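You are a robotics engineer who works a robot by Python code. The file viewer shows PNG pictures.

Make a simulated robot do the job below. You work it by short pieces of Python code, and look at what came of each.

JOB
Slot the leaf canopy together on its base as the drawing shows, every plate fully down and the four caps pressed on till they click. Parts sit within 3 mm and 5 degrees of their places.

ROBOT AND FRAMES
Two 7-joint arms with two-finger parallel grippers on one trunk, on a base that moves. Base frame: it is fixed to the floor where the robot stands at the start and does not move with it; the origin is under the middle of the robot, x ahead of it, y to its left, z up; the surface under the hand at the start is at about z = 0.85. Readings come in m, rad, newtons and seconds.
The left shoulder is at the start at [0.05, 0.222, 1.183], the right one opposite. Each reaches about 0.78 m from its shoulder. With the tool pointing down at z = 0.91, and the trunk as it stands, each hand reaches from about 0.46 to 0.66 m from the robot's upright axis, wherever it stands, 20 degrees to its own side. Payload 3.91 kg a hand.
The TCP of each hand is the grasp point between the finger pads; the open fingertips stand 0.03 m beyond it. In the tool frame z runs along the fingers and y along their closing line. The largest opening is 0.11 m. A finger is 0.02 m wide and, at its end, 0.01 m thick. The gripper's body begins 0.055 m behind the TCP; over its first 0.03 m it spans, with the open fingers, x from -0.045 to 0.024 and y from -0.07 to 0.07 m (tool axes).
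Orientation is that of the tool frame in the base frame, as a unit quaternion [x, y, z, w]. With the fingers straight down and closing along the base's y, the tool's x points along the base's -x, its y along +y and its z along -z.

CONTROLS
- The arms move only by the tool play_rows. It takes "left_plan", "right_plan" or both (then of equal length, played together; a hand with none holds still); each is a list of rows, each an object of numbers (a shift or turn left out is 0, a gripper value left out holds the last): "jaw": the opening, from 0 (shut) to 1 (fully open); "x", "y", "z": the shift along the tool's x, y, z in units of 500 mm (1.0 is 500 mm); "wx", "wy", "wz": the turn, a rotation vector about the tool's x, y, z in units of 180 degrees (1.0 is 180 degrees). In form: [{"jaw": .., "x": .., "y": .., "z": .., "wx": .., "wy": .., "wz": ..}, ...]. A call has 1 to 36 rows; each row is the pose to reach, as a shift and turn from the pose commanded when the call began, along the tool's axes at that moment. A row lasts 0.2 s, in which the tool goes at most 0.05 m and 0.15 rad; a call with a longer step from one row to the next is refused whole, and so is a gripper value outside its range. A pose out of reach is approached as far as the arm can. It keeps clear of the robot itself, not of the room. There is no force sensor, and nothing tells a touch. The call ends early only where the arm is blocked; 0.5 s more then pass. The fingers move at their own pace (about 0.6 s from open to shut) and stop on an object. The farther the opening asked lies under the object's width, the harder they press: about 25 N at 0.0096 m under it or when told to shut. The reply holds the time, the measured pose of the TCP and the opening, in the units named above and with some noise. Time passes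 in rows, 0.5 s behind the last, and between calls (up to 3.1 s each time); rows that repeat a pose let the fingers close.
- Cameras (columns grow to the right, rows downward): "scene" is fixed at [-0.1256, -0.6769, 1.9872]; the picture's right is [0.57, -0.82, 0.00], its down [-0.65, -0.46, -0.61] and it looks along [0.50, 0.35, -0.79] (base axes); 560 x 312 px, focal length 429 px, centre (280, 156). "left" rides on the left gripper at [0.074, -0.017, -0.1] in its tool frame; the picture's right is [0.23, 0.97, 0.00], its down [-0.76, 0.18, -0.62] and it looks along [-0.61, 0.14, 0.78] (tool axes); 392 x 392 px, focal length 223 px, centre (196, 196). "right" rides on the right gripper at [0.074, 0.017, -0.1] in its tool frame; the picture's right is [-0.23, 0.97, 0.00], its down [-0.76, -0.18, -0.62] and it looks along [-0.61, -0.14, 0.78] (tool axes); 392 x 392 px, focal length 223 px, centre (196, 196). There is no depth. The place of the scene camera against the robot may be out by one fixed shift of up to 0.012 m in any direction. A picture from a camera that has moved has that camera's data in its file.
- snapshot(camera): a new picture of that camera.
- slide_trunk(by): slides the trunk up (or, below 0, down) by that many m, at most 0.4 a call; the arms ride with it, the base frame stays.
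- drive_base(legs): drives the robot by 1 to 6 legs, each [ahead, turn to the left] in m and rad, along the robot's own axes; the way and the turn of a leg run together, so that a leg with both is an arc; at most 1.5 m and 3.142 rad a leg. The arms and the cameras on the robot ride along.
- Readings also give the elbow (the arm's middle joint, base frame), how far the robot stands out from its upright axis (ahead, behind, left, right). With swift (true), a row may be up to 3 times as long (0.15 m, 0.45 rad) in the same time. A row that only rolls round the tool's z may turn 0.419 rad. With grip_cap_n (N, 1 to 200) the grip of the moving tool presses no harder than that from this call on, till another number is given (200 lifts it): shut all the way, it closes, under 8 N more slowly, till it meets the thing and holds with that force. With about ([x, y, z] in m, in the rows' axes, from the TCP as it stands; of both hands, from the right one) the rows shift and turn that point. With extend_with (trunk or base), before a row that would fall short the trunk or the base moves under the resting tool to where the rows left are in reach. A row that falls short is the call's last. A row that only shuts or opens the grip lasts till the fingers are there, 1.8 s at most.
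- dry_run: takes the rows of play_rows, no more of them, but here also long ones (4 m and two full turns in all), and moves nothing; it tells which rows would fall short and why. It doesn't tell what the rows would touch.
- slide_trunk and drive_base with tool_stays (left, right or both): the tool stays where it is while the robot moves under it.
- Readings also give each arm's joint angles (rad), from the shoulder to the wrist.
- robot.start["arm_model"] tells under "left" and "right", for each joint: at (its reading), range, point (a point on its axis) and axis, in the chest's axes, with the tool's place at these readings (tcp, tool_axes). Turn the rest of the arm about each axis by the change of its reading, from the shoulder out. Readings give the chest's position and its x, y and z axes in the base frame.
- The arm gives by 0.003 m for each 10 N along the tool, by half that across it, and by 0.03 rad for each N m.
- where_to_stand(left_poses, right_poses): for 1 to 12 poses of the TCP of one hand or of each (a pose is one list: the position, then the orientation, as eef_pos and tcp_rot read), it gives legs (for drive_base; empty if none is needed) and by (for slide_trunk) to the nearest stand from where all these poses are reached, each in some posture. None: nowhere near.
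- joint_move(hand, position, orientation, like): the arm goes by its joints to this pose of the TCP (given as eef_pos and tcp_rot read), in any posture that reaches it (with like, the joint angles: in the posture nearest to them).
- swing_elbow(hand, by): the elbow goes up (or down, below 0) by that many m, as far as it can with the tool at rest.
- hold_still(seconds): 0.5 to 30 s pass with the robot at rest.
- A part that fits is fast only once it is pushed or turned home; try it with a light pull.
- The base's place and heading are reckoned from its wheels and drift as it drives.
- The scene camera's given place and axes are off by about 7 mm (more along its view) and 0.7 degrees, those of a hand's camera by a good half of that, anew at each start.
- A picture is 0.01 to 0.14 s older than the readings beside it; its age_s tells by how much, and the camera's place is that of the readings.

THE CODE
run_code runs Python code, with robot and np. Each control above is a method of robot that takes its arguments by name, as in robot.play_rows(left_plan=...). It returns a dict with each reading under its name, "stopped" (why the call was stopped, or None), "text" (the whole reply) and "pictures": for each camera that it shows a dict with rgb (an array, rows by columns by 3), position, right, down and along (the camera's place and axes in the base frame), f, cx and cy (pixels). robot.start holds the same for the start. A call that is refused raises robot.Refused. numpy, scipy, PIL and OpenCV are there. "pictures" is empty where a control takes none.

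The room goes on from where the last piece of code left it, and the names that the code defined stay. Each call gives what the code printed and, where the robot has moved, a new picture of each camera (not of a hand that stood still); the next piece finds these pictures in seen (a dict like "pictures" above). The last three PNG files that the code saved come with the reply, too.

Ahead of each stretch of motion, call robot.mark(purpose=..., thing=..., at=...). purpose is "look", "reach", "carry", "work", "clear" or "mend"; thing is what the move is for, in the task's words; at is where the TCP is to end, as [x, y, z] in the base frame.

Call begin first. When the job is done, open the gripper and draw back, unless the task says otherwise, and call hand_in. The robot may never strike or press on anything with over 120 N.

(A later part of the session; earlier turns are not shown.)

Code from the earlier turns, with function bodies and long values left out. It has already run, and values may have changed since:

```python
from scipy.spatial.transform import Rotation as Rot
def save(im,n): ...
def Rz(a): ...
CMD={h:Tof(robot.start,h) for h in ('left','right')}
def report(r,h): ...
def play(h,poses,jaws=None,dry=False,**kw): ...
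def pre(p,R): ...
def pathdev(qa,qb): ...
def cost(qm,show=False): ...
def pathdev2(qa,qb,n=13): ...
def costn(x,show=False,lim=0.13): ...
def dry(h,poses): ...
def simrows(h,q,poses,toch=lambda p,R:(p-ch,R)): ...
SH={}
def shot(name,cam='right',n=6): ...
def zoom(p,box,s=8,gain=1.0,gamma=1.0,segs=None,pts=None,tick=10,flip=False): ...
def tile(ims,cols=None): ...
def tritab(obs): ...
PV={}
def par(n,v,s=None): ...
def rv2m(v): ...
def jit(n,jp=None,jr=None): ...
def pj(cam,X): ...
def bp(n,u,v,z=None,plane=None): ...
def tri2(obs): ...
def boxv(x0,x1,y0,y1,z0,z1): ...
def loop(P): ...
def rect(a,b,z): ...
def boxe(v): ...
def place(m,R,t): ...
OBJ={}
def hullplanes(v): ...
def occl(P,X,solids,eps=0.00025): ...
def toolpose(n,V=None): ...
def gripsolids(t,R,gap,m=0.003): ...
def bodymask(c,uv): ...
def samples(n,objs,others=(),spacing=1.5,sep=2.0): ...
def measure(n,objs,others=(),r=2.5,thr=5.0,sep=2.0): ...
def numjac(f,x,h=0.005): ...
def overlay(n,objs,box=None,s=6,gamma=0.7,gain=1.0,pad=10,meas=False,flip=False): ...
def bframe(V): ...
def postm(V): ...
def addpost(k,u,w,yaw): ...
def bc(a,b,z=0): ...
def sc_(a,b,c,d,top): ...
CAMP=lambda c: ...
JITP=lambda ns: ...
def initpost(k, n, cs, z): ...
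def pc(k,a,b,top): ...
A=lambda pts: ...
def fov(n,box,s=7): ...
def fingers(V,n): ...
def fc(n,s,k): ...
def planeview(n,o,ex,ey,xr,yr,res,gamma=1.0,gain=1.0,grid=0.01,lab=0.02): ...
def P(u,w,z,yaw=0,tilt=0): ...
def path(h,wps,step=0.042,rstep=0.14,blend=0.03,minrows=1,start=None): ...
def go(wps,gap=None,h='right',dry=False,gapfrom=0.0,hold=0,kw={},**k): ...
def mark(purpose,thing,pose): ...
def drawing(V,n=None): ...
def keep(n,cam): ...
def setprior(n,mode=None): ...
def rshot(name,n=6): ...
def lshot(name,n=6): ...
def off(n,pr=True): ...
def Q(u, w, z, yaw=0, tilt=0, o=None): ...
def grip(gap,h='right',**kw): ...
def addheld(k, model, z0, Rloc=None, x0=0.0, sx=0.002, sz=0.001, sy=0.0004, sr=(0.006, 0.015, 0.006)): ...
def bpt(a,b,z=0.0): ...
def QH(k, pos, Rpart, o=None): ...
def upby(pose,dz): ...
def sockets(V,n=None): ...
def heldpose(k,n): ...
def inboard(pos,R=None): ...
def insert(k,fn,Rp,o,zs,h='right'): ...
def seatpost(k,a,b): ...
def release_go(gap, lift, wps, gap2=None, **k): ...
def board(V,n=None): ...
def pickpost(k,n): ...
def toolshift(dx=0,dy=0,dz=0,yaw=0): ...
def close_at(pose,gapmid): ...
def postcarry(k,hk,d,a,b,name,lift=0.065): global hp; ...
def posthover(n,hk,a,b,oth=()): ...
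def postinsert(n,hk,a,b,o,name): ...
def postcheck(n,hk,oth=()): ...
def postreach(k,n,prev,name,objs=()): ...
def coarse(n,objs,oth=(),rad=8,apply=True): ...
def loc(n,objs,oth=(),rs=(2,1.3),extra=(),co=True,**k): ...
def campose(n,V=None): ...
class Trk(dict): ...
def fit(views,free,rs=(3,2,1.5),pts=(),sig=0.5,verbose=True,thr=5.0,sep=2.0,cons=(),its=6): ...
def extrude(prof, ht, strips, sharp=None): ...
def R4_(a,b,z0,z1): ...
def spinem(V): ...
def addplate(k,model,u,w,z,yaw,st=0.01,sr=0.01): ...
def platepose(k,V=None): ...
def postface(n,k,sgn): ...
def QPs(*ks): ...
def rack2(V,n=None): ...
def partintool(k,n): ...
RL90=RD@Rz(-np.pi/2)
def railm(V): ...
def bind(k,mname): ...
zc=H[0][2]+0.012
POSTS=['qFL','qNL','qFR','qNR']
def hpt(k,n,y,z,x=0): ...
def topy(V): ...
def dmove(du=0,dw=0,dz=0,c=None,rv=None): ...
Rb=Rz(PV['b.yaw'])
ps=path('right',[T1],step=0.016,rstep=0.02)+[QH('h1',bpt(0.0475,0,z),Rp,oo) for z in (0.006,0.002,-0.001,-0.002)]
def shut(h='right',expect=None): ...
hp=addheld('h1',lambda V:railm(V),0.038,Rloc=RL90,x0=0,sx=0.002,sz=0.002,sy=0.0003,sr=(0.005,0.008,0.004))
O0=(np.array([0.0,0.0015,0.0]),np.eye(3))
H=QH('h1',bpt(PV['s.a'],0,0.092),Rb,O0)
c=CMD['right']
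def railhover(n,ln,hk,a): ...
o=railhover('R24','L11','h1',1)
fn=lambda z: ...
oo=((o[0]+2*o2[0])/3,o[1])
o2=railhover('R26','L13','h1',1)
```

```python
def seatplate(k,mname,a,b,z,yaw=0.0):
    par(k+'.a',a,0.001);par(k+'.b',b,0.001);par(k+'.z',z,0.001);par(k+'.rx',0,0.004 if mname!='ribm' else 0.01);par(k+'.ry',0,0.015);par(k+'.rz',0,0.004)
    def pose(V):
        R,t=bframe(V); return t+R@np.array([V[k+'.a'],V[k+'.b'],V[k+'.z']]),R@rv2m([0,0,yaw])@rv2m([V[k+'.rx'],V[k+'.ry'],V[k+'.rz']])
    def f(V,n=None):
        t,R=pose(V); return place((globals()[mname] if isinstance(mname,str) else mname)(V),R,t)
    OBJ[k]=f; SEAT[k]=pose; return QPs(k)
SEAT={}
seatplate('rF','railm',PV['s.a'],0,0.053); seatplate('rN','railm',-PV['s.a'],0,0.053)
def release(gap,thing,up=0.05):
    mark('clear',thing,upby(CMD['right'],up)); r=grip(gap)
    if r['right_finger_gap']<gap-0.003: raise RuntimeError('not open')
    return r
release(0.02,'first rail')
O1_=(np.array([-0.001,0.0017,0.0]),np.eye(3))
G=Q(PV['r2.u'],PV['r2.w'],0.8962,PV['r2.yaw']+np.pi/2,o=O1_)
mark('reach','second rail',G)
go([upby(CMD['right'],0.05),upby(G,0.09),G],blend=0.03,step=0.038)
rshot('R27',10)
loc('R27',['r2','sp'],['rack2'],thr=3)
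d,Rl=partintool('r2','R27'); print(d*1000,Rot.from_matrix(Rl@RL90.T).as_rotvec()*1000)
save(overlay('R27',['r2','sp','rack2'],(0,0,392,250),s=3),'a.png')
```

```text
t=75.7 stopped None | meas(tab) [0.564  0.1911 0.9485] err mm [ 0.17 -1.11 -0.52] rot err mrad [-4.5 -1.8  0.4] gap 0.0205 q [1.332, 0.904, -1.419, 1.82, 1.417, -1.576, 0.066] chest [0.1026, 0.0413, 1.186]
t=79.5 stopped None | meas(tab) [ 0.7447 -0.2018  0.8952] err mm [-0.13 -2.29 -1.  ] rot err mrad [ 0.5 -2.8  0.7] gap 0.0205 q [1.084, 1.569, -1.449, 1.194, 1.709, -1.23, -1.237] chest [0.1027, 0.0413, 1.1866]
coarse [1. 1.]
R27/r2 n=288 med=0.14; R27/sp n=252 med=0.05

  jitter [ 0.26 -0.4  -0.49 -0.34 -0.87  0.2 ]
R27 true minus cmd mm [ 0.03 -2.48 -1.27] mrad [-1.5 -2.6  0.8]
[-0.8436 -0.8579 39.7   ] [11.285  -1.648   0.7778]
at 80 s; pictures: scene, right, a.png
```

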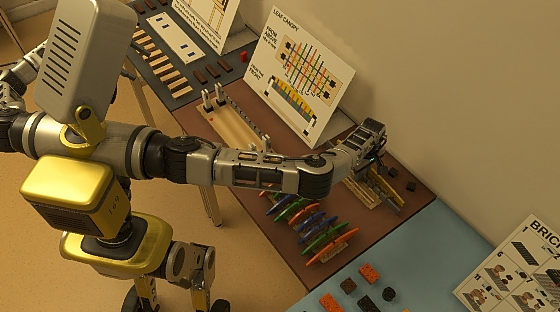

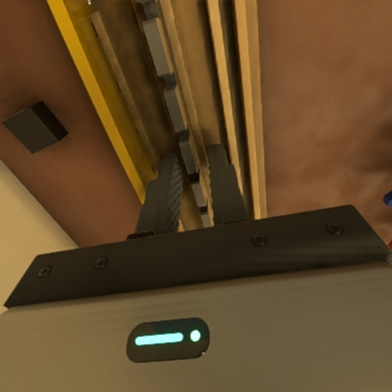

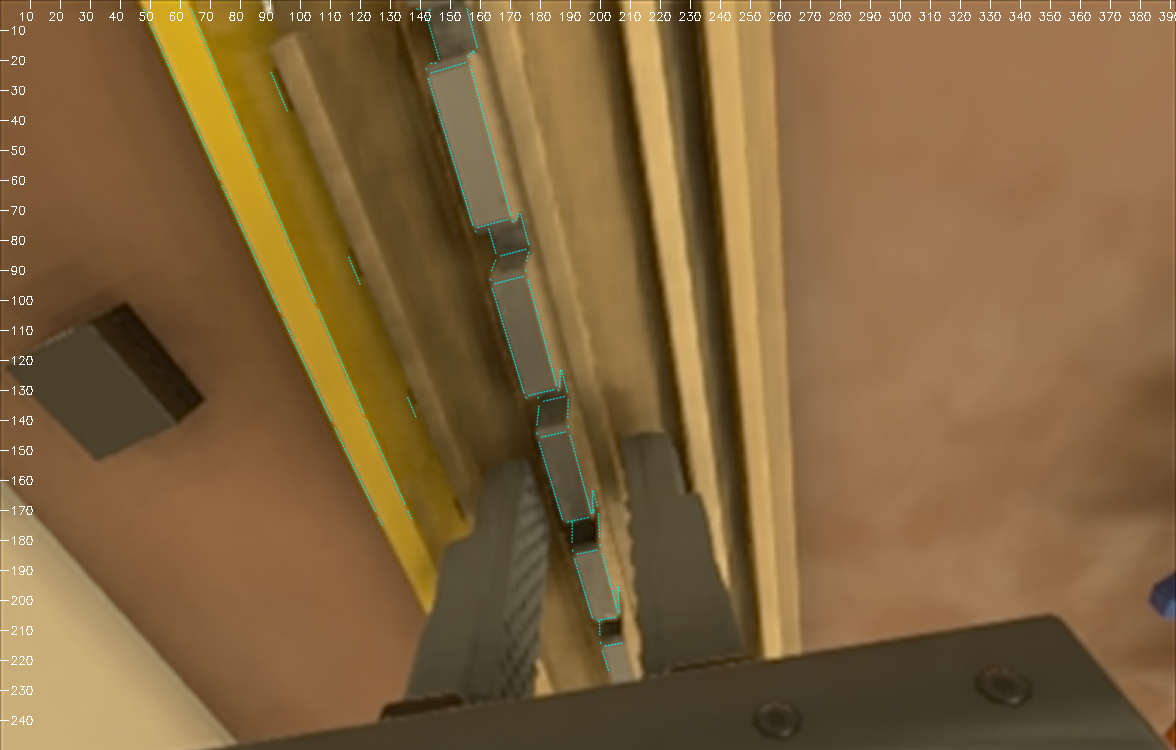

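```python
r=shut(expect=0.0057)
hp=addheld('h2',lambda V:railm(V),d[2],Rloc=RL90,x0=d[0],sx=0.001,sz=0.0008,sy=0.0003,sr=(0.005,0.008,0.004))
O0=(np.array([0.0,0.002,0.0]),np.eye(3))
H=QH('h2',bpt(-PV['s.a'],0,0.092),Rb,O0)
mark('carry','second rail to the near posts',upby(H,-0.039))
c=CMD['right']; zc=H[0][2]+0.014-c[0][2]
ps=[upby(c,0.005),upby(c,0.018)]
ps+=path('right',[upby(c,0.04),dmove(-0.03,0,zc),upby(H,0.014),H],start=ps[-1],blend=0.02,step=0.036)
play('right',ps)
POSTS=['qFL','qNL','qFR','qNR']
def railhover(n,ln,hk,oth=()):
    rshot(n,10); SH[n]['margin']=0.0008; lshot(ln,10)
    o=loc(n,['board','sock','draw',hk]+list(oth),POSTS,extra=hp,thr=3)
    OBJ['hx']=lambda V,m:OBJ[hk](V,n)
    loc(ln,['board','sock']+POSTS,['hx']+list(oth),co=False)
    pos,Rr=heldpose(hk,n); print(inboard(pos,Rr))
    for y in (-PV['s.b'],PV['s.b']): print('  notch roof',inboard(pos+Rr@np.array([0,y,0.005])))
    save(tile([overlay(n,['board','sock','draw',hk]+POSTS+list(oth),(0,0,330,240),s=4),overlay(ln,['board','sock','hx']+POSTS+list(oth),(90,90,230,175),s=9,flip=True)],1),'a.png')
    return o
o=railhover('R28','L14','h2',['rF'])
```

```text
t=80.1 stopped None | meas(tab) [ 0.7448 -0.202   0.8954] err mm [-0.07 -2.48 -0.8 ] rot err mrad [ 0.9 -5.6  0.7] gap 0.0169 q [1.084, 1.569, -1.449, 1.194, 1.709, -1.229, -1.237] chest [0.1027, 0.0413, 1.1866]
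Traceback (most recent call last):
  File "code76", line 2, in <module>
    r=shut(expect=0.0057)
  File "code71", line 4, in shut
    if expect is not None and abs(r[h+'_finger_gap']-expect)>0.0025: raise RuntimeError('gap %.4f'%r[h+'_finger_gap'])
                                                                     ^^^^^^^^^^^^^^^^^^^^^^^^^^^^^^^^^^^^^^^^^^^^^^^^^
RuntimeError: gap 0.0169
at 80 s; pictures: scene, right
```

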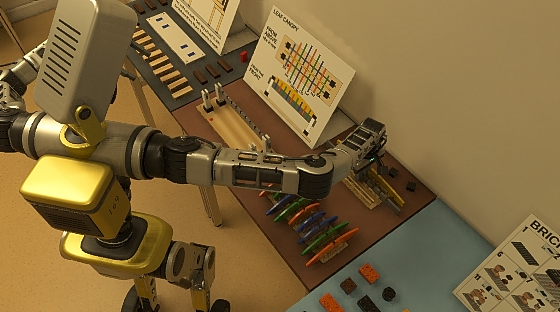

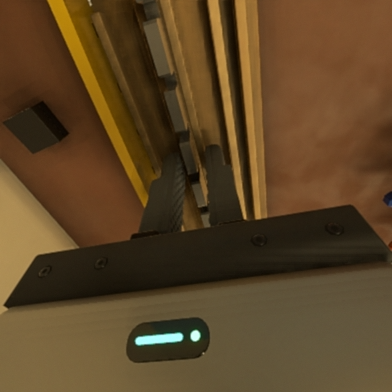

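```python
rshot('R29',10)
par('k.z',0.866,0.004);par('k.o',0.0085,0.001);par('k.i',0.0036,0.001);par('k.L',0.09,0.003);par('k.u',0.7458,0.001);par('k.p',0.0341,0.0005);par('k.w',-0.201,0.002);par('k.yaw',-0.007,0.003)
def rack2(V,n=None):
    E=[];So=[boxv(-0.052,0.052,-0.096,0.096,0.85,0.855)]
    for j in (-1,0,1):
        for s in (-1,1):
            a,b=sorted((j*V['k.p']+s*V['k.i'],j*V['k.p']+s*V['k.o'])) if False else (j*V['k.p']+s*V['k.i'],j*V['k.p']+s*V['k.o'])
            v=boxv(a,b,-V['k.L'],V['k.L'],0.855,V['k.z']); E.append(loop(v[4:])); So.append(v)
    return place((np.concatenate(E),So),rv2m([0,0,V['k.yaw']]),np.array([V['k.u'],V['k.w'],0]))
OBJ['rack2']=rack2
KP=['k.z','k.o','k.i','k.L','k.u','k.p','k.w','k.yaw']
vk={'R27':(['rack2'],['r2','sp']),'R19':(['rack2'],['r1','r2','sp']),'R14':(['rack2'],['r1','r2','sp','pD']),'R15':(['rack2'],['r1','r2','sp','pD']),'R11':(['rack2'],['r1','r2','sp','pD','pC'])}
fit(vk,KP,rs=(3,2,1.3),thr=3)
save(tile([overlay('R27',['rack2','r2','sp'],(60,0,290,230),s=4),overlay('R14',['rack2','r1','r2','sp'],(190,110,380,210),s=5)],1),'a.png')
```

```text
R27/rack2 n=707 med=0.25; R19/rack2 n=637 med=0.20; R14/rack2 n=299 med=0.19; R15/rack2 n=274 med=0.23; R11/rack2 n=103 med=0.31
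k.z=864.72(0.15), k.o=8.54(0.06), k.i=3.73(0.06), k.L=89.90(0.22), k.u=745.26(0.09), k.p=33.88(0.06), k.w=-200.97(0.21), k.yaw=-5.57(0.97)
at 80 s; pictures: a.png
```

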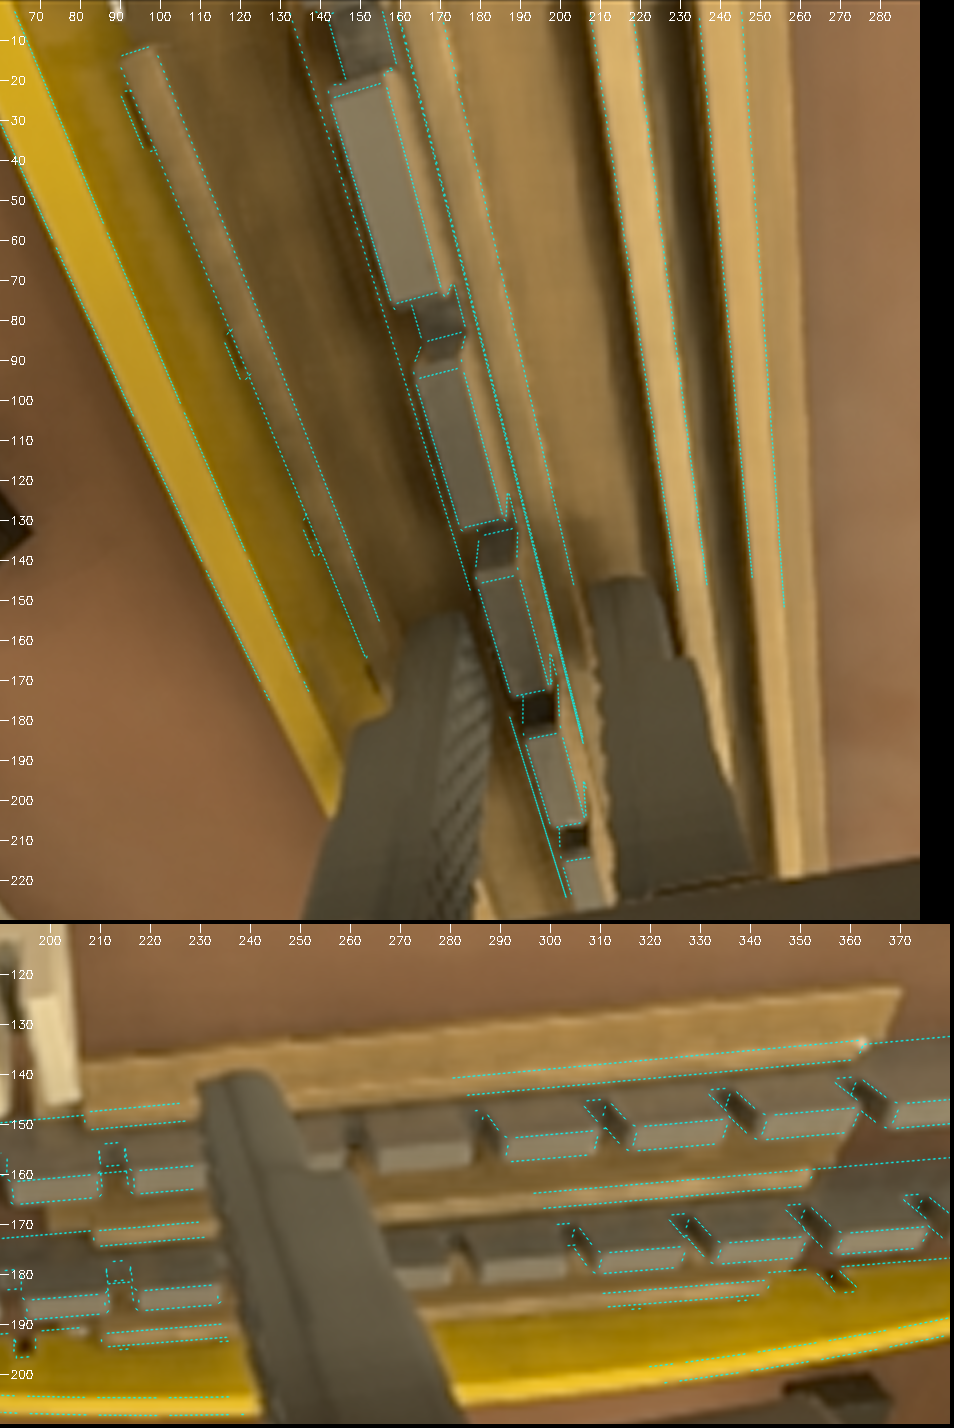

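```python
G=dmove(0.0008,0,0.0035)
mark('mend','second rail: grip above the rack walls',G)
play('right',[CMD['right'],G],[0.021/0.11,0.021/0.11])
r=shut(expect=0.0057)
rshot('R30',10); SH['R30']['margin']=0.0008
hp=addheld('h2',lambda V:railm(V),d[2]+0.0035,Rloc=RL90,x0=d[0],sx=0.001,sz=0.0012,sy=0.0003,sr=(0.005,0.008,0.004))
loc('R30',['rack2','sp','h2'],extra=hp,thr=3)
save(overlay('R30',['rack2','h2','sp'],(60,0,290,230),s=4),'a.png')
```

```text
t=80.9 stopped None | meas(tab) [ 0.7453 -0.2011  0.8997] err mm [-0.34 -1.55  0.  ] rot err mrad [ 0.9 -5.6  0.7] gap 0.0213 q [1.089, 1.571, -1.442, 1.197, 1.703, -1.239, -1.234] chest [0.1026, 0.0413, 1.1866]
t=81.5 stopped None | meas(tab) [ 0.7455 -0.2011  0.8996] err mm [-0.21 -1.61 -0.1 ] rot err mrad [ 0.9 -5.6  0.7] gap 0.0054 q [1.089, 1.571, -1.442, 1.197, 1.703, -1.239, -1.234] chest [0.1027, 0.0412, 1.1866]
coarse [0.5 0. ]
R30/rack2 n=719 med=0.17; R30/sp n=274 med=0.05; R30/h2 n=180 med=0.12
h2.x=-0.70(0.26), h2.y=-0.23(0.19), h2.z=43.46(0.41), h2.rx=-2.06(3.96), h2.ry=-1.90(6.69), h2.rz=0.21(2.02)
  jitter [ 0.24 -0.47 -0.72 -0.32 -0.    0.52]
R30 true minus cmd mm [-0.09 -2.1  -1.12] mrad [-0.6 -4.3  0.9]
at 82 s; pictures: scene, right, a.png
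```

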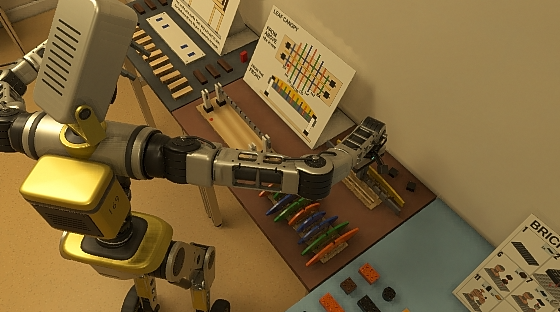

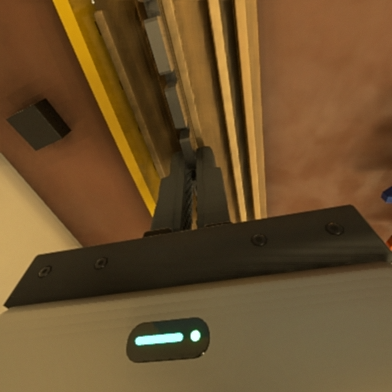

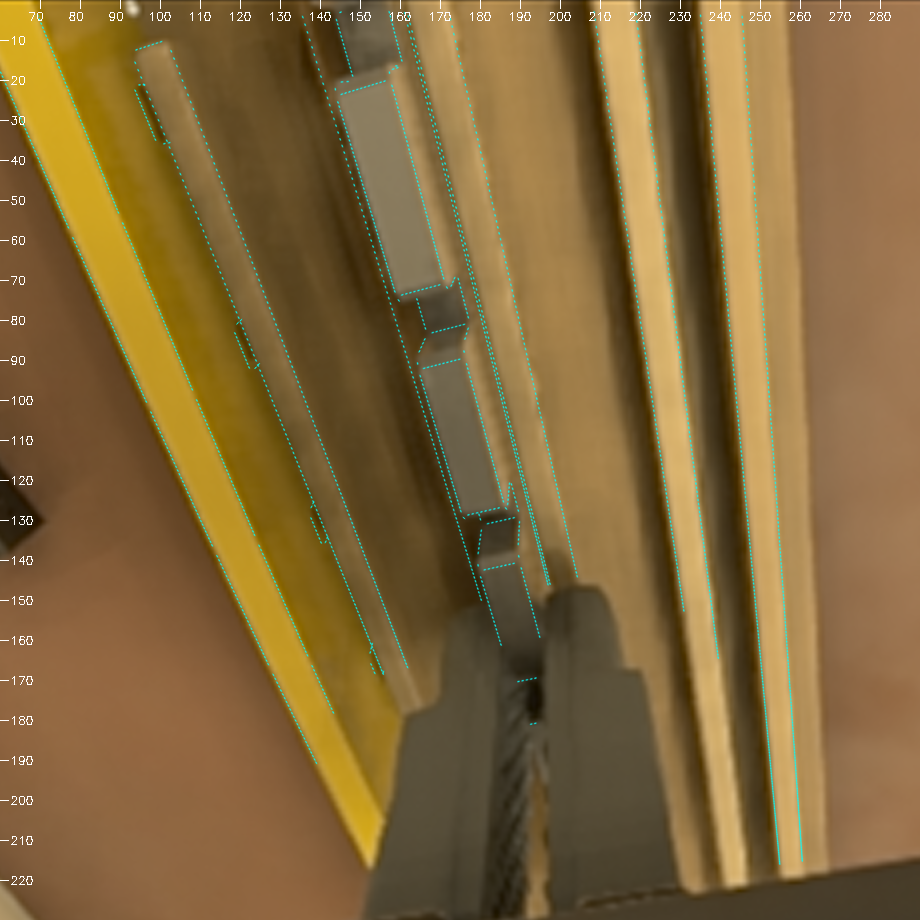

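```python
O0=(np.array([0.0,0.002,0.0]),np.eye(3))
H=QH('h2',bpt(-PV['s.a'],0,0.092),Rb,O0)
mark('carry','second rail to the near posts',upby(H,-0.039))
c=CMD['right']; zc=H[0][2]+0.014-c[0][2]
ps=[upby(c,0.005),upby(c,0.018)]
ps+=path('right',[upby(c,0.04),dmove(-0.03,0,zc),upby(H,0.014),H],start=ps[-1],blend=0.02,step=0.036)
play('right',ps)
def railhover(n,ln,hk,oth=()):
    rshot(n,10); SH[n]['margin']=0.0008; lshot(ln,10)
    o=loc(n,['board','sock','draw',hk]+list(oth),POSTS,extra=hp,thr=3)
    OBJ['hx']=lambda V,m:OBJ[hk](V,n)
    loc(ln,['board','sock']+POSTS,['hx']+list(oth),co=False)
    pos,Rr=heldpose(hk,n); print(inboard(pos,Rr))
    for y in (-PV['s.b'],PV['s.b']): print('  notch roof',inboard(pos+Rr@np.array([0,y,0.005])))
    save(tile([overlay(n,['board','sock','draw',hk]+POSTS+list(oth),(0,0,330,240),s=4),overlay(ln,['board','sock','hx']+POSTS+list(oth),(90,90,230,175),s=9,flip=True)],1),'a.png')
    return o
o=railhover('R31','L14','h2',['rF'])
```

```text
t=85.8 stopped None | meas(tab) [0.5112 0.1894 0.9975] err mm [-0.49 -2.35  0.8 ] rot err mrad [ 2.8 -3.5  1.7] gap 0.0054 q [1.306, 0.874, -1.251, 2.004, 1.461, -1.745, 0.253] chest [0.1041, 0.0409, 1.1871]
coarse [-0.5 -0.5]
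R31/board n=119 med=0.21; R31/draw n=103 med=0.12; R31/h2 n=324 med=0.24; R31/rF n=379 med=0.07
h2.x=-0.83(0.24), h2.y=-0.24(0.15), h2.z=43.50(0.39), h2.rx=-2.16(3.44), h2.ry=-1.75(6.54), h2.rz=-1.02(1.85)
  jitter [-0.36  0.42 -0.34  0.52 -0.91 -0.99]
R31 true minus cmd mm [-0.45 -1.68  0.17] mrad [ 1.1 -2.7 -0.2]
L14/board n=155 med=0.25; L14/sock n=93 med=0.19; L14/qFL n=72 med=0.15; L14/qNL n=101 med=0.16; L14/qFR n=28 med=0.19; L14/qNR n=45 med=0.12

  jitter [-0.1  -0.21 -0.16 -0.15  0.99  0.29]
L14 true minus cmd mm [-0.72 -1.59 -0.48] mrad [-0.9  0.4  0.5]
(array([-26.31,   0.5 ,  92.14]), array([ 1. , -2.6,  1. ]))
  notch roof [ -26.17 -143.43   97.  ]
  notch roof [-26.47 144.41  97.28]
at 86 s; pictures: scene, right, a.png
```

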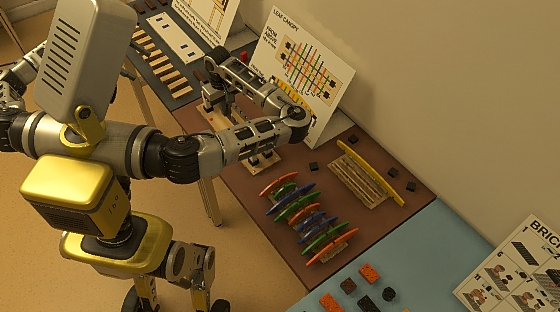

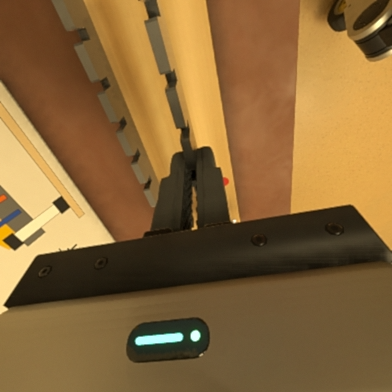

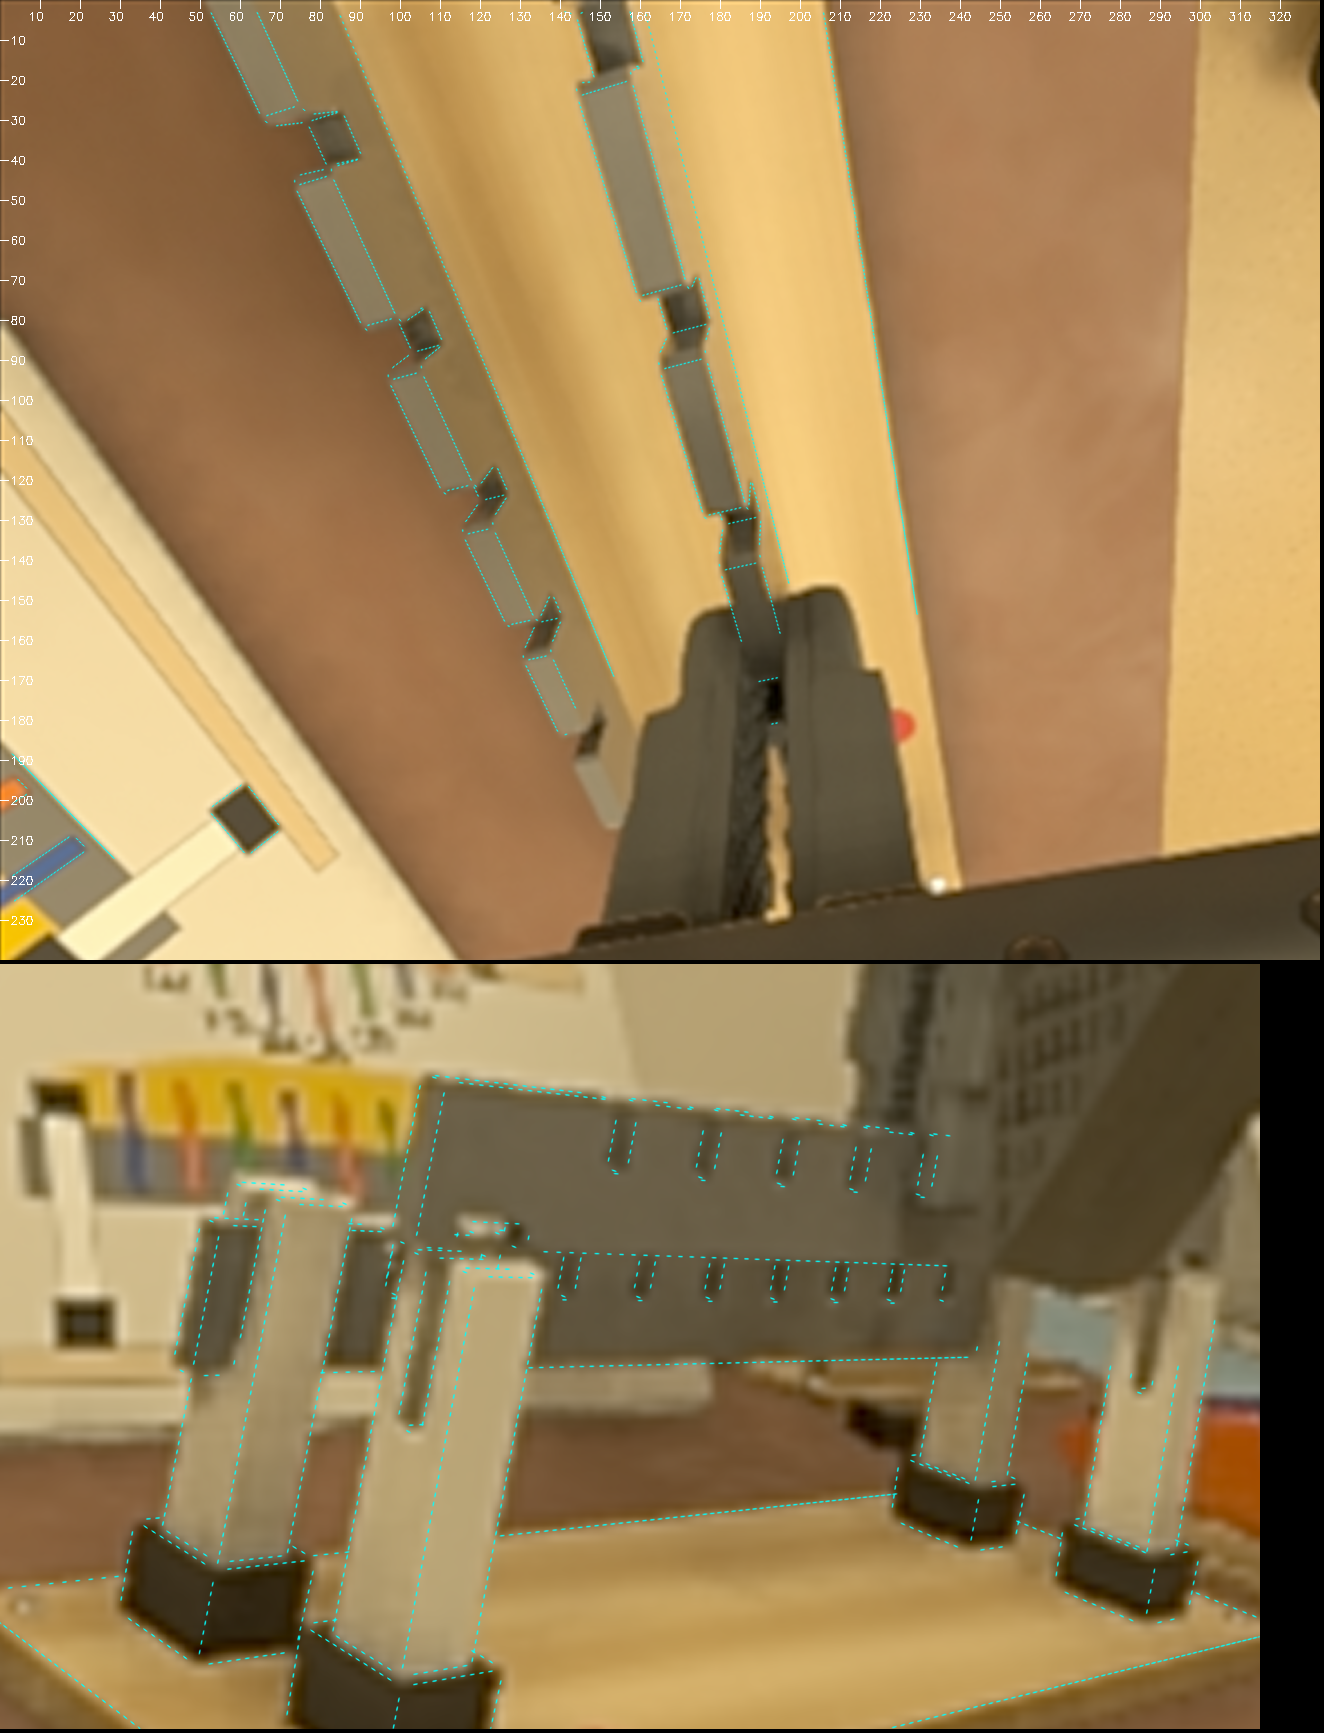

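```python
for k in ('rx','ry','rz'): PV['h2.'+k]*=0.5
fn=lambda z:bpt(-PV['s.a'],0,z)
mark('work','second rail into the near posts',QH('h2',fn(0.053),Rb,o))
insert('h2',fn,Rb,o,[0.089,0.086,0.084,0.082,0.079])
o2=railhover('R32','L15','h2',['rF'])
```

```text
t=87.1 stopped None | meas(tab) [0.5123 0.1895 0.984 ] err mm [ 0.07 -1.81  0.44] rot err mrad [ 2.5 -4.4  2.2] gap 0.0054 q [1.278, 0.881, -1.264, 2.004, 1.431, -1.719, 0.244] chest [0.1042, 0.0409, 1.1871]
coarse [-0.5  0.5]
R32/board n=119 med=0.25; R32/draw n=80 med=0.14; R32/h2 n=318 med=0.23; R32/rF n=418 med=0.08
h2.x=-0.83(0.24), h2.y=-0.33(0.15), h2.z=43.59(0.39), h2.rx=-2.33(3.48), h2.ry=-1.86(6.57), h2.rz=-1.46(1.84)
  jitter [-0.66  0.02 -0.72  0.54 -1.53 -1.71]
R32 true minus cmd mm [-0.43 -2.14 -0.3 ] mrad [ 1.3 -5.7  0.2]
L15/board n=155 med=0.26; L15/sock n=94 med=0.19; L15/qFL n=72 med=0.19; L15/qNL n=97 med=0.22; L15/qFR n=26 med=0.16; L15/qNR n=43 med=0.15

  jitter [-0.44 -0.35 -0.14 -0.03  0.72  0.68]
L15 true minus cmd mm [-1.01 -1.72 -0.46] mrad [-0.8  0.1  0.8]
(array([-25.72,  -0.45,  78.44]), array([ 1.2, -1.7,  1.3]))
  notch roof [ -25.55 -144.37   83.26]
  notch roof [-25.92 143.46  83.62]
at 87 s; pictures: scene, right, a.png
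```

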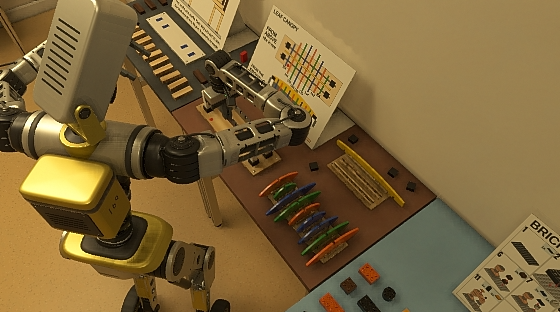

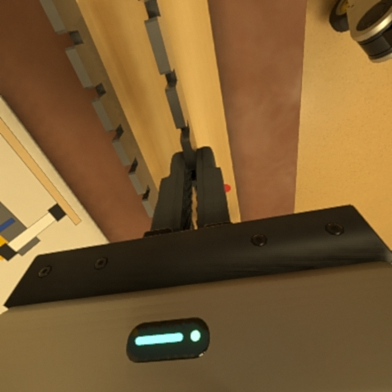

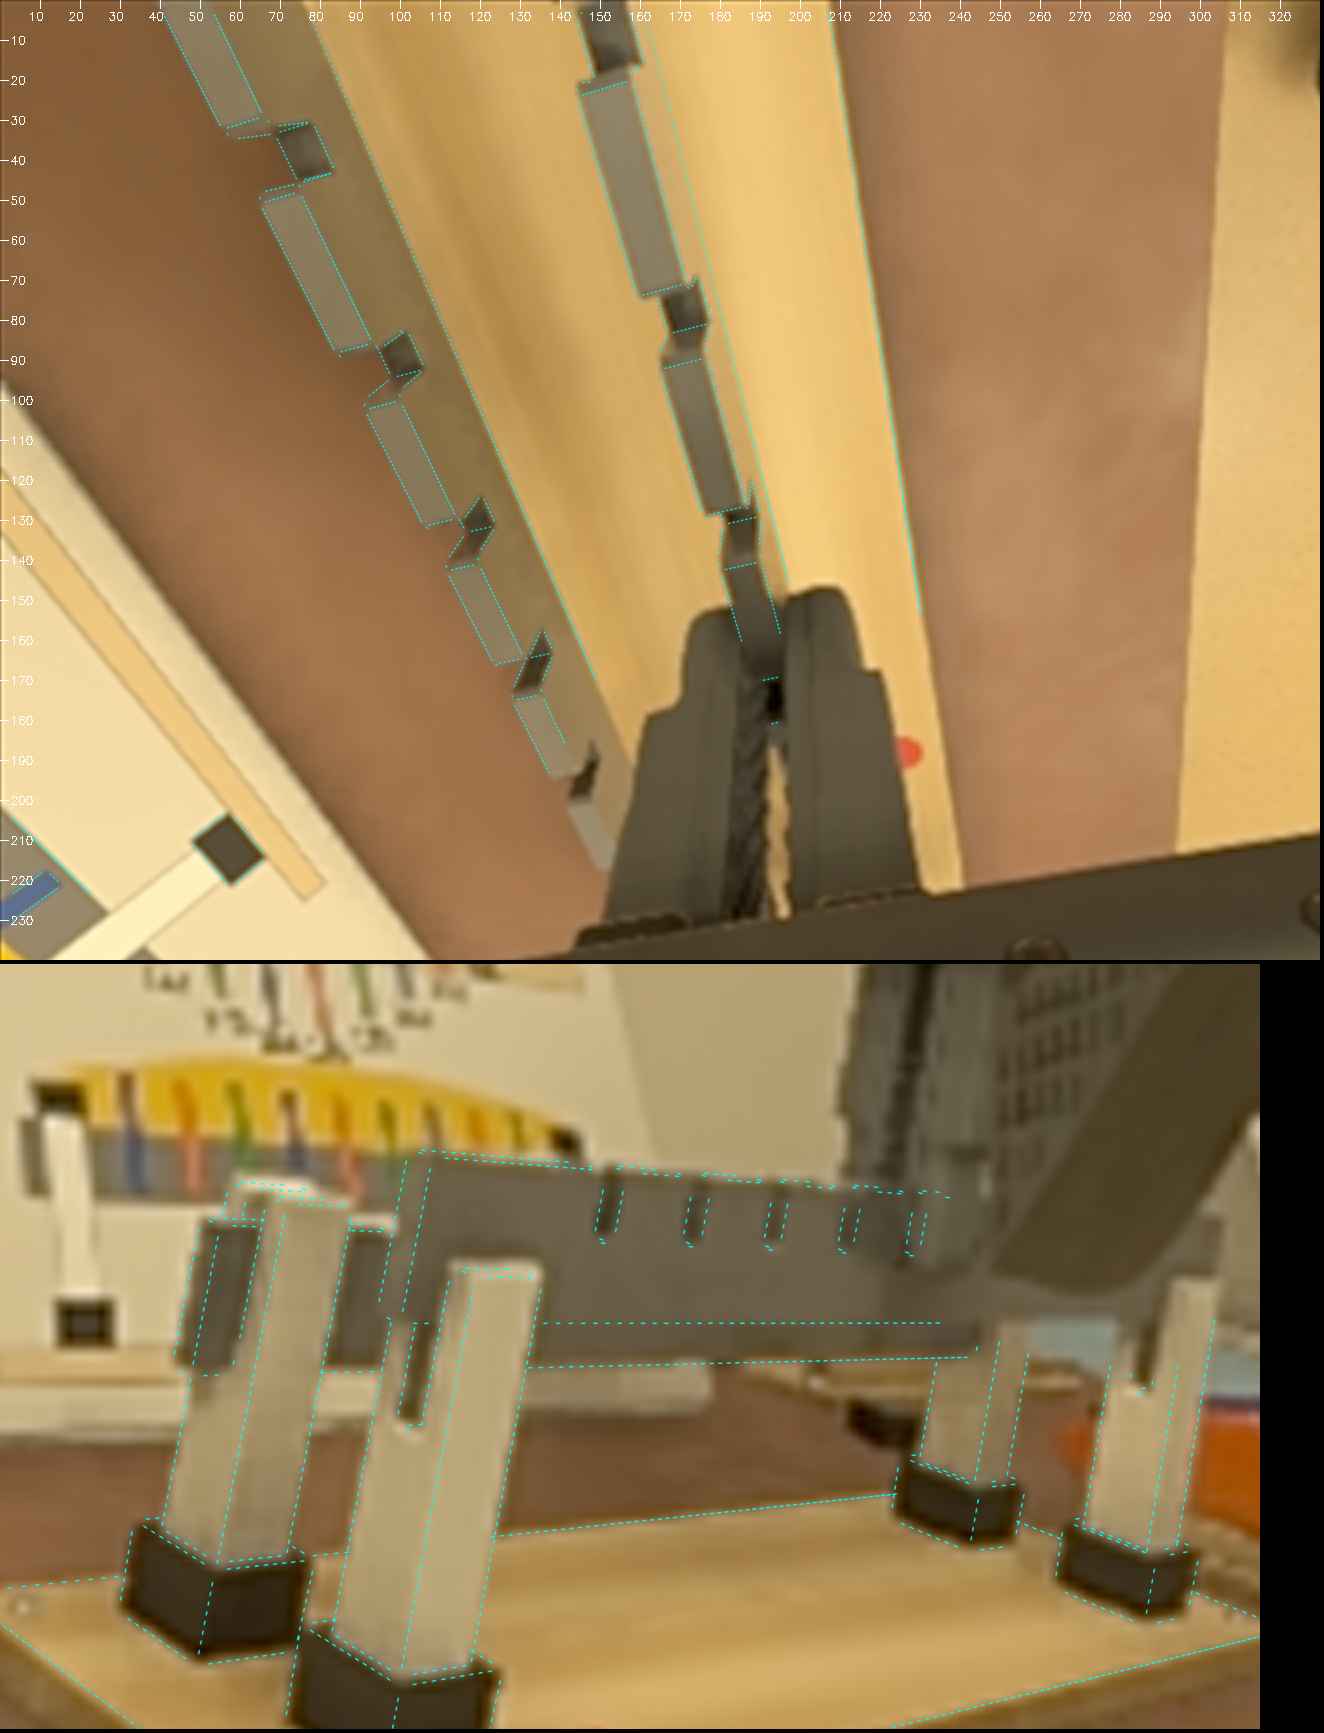

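```python
oo=((o[0]+2*o2[0])/3,o[1])
insert('h2',fn,Rb,oo,[0.074,0.068,0.062,0.058,0.055,0.052,0.050])
o2=railhover('R33','L16','h2',['rF'])
```

```text
t=88.8 stopped None | meas(tab) [0.5121 0.1895 0.9582] err mm [ 0.11 -2.1   3.24] rot err mrad [ 3.9 -6.   3.2] gap 0.0054 q [1.225, 0.878, -1.292, 1.993, 1.372, -1.669, 0.234] chest [0.1036, 0.0408, 1.1873]
coarse [-0.5  0. ]
R33/board n=122 med=0.14; R33/draw n=40 med=0.15; R33/h2 n=323 med=0.23; R33/rF n=494 med=0.12
h2.x=-0.86(0.24), h2.y=-0.33(0.15), h2.z=43.53(0.38), h2.rx=-2.41(3.41), h2.ry=-2.12(6.66), h2.rz=-1.47(1.83)
  jitter [-0.29 -0.02 -0.42  0.7  -1.6  -1.39]
R33 true minus cmd mm [-0.45 -2.02  2.48] mrad [ 2.1 -6.3  1.8]
L16/board n=155 med=0.31; L16/sock n=95 med=0.19; L16/qFL n=73 med=0.16; L16/qNL n=78 med=0.23; L16/qFR n=10 med=0.19; L16/qNR n=39 med=0.20

  jitter [-0.24 -0.15 -0.26  0.15  0.96  0.08]
L16 true minus cmd mm [-1.24 -1.66 -0.28] mrad [-0.6 -0.7  0.5]
(array([-25.84,   0.04,  52.69]), array([ 1.3, -3.6,  2. ]))
  notch roof [ -25.57 -143.88   57.5 ]
  notch roof [-26.14 143.95  57.88]
at 89 s; pictures: scene, right, a.png
```

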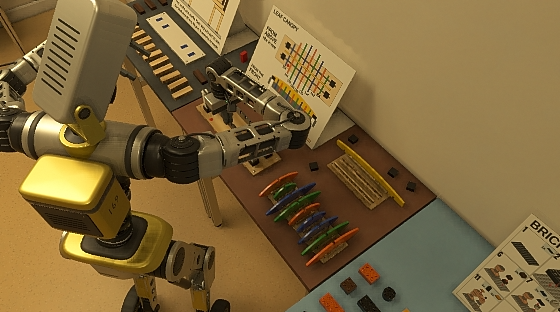

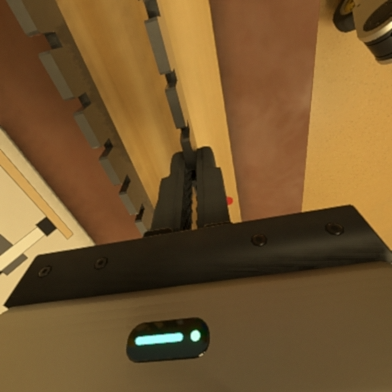

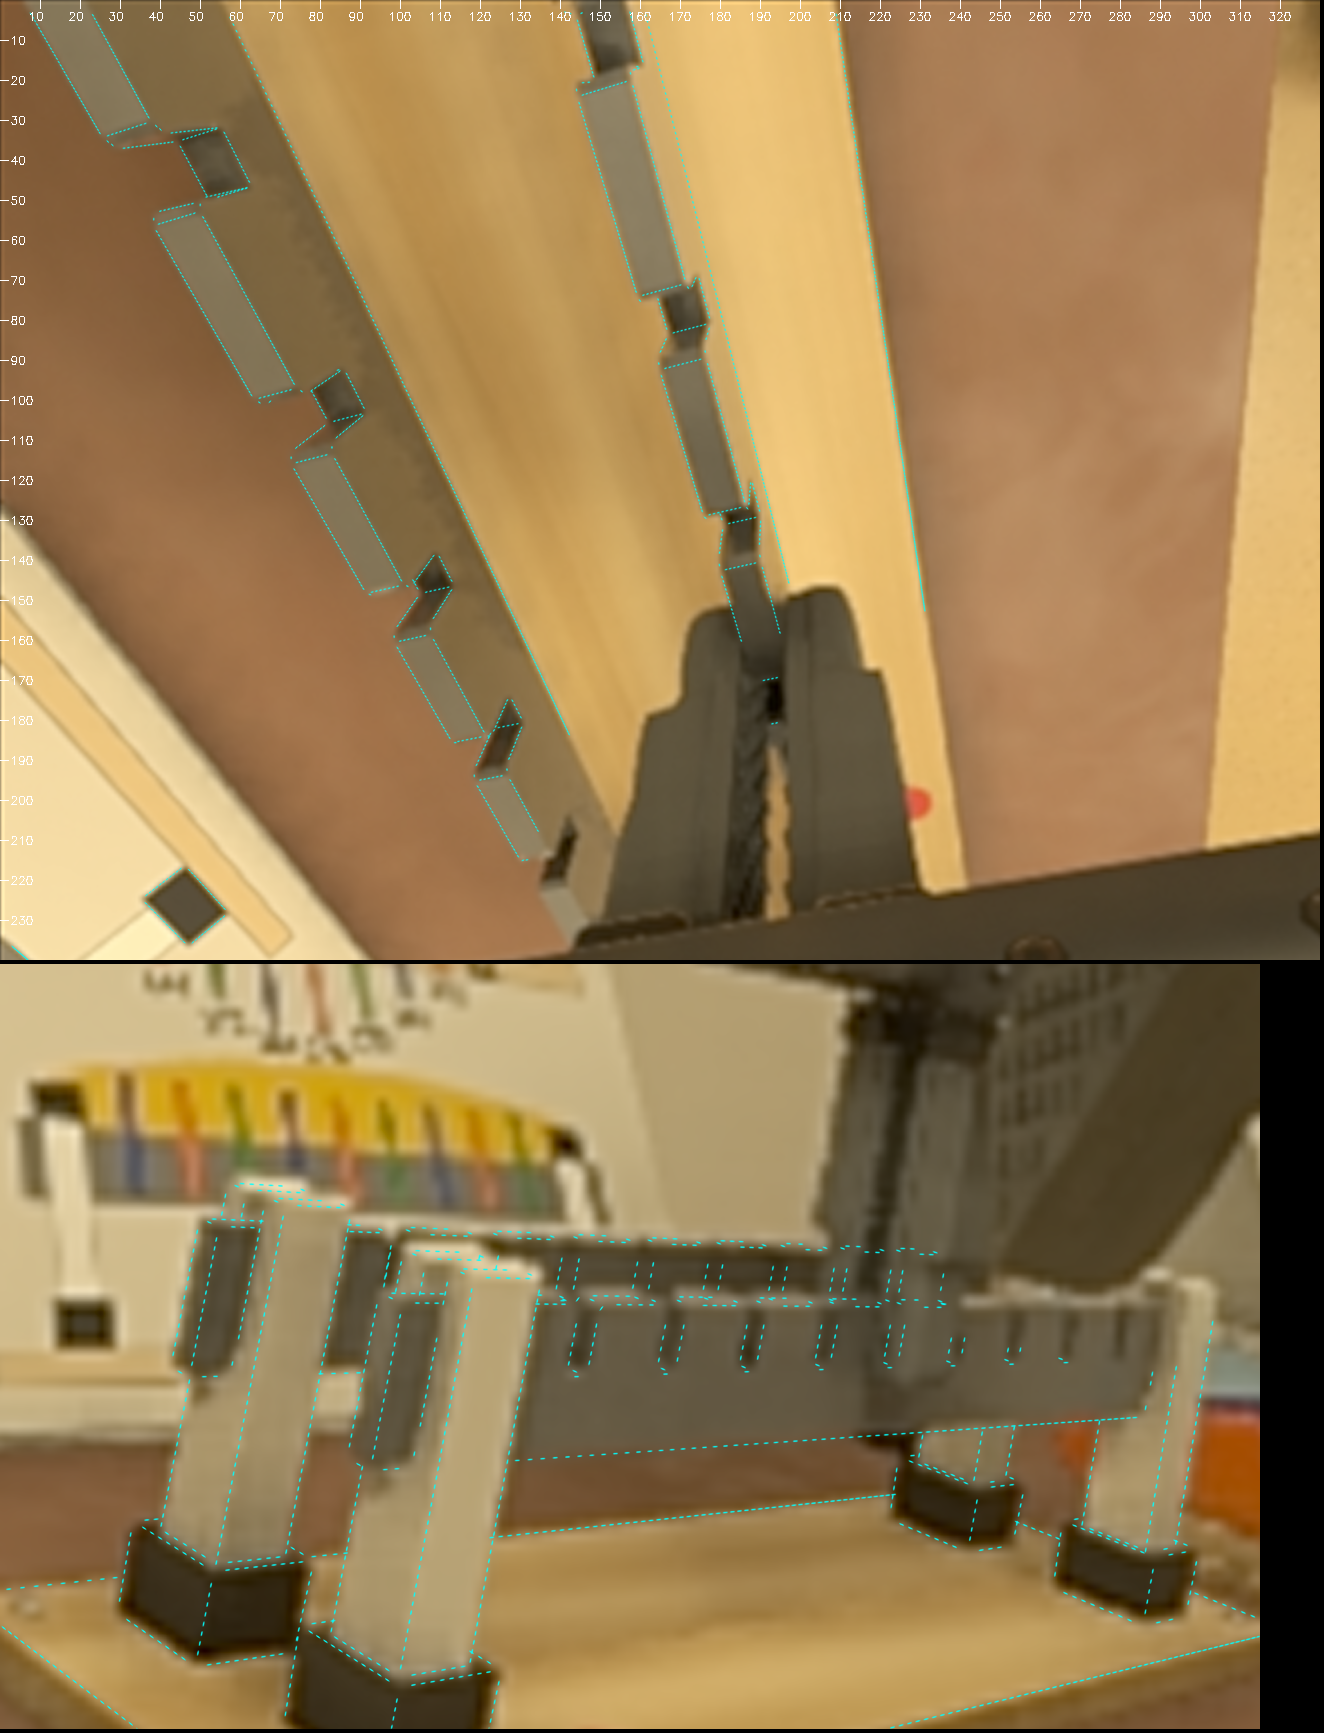

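```python
print(tri2([('L0',258/4,450/4),('R0',160+668/4,30+447/4),('R1',222.3,25)]))
print(tri2([('R0',160+138/4,30+390/4),('R1',91,128.5)]))
ims=[planeview(n,[0,0,0.9],[0,-1,0],[1,0,0],(0.03,0.38),(0.42,0.65),0.00045,gamma=0.7) for n in ('R0','R1','R8','R12')]
save(tile(ims,2),'a.png')
ims=[planeview(n,[0,-0.066,0],[-1,0,0],[0,0,1],(-0.62,-0.44),(0.845,0.915),0.00022,gamma=0.7) for n in ('L1','L7','R12','R13','R8','L0')]
save(tile(ims,2),'b.png')
```

```text
(array([ 0.5203, -0.0762,  0.8995]), [[-0.3, 0.4], [-0.1, -0.1], [0.1, -0.6]])
(array([ 0.5196, -0.3324,  0.8988]), [[0.0, -0.2], [0.2, 0.2]])
at 89 s; pictures: a.png, b.png
```

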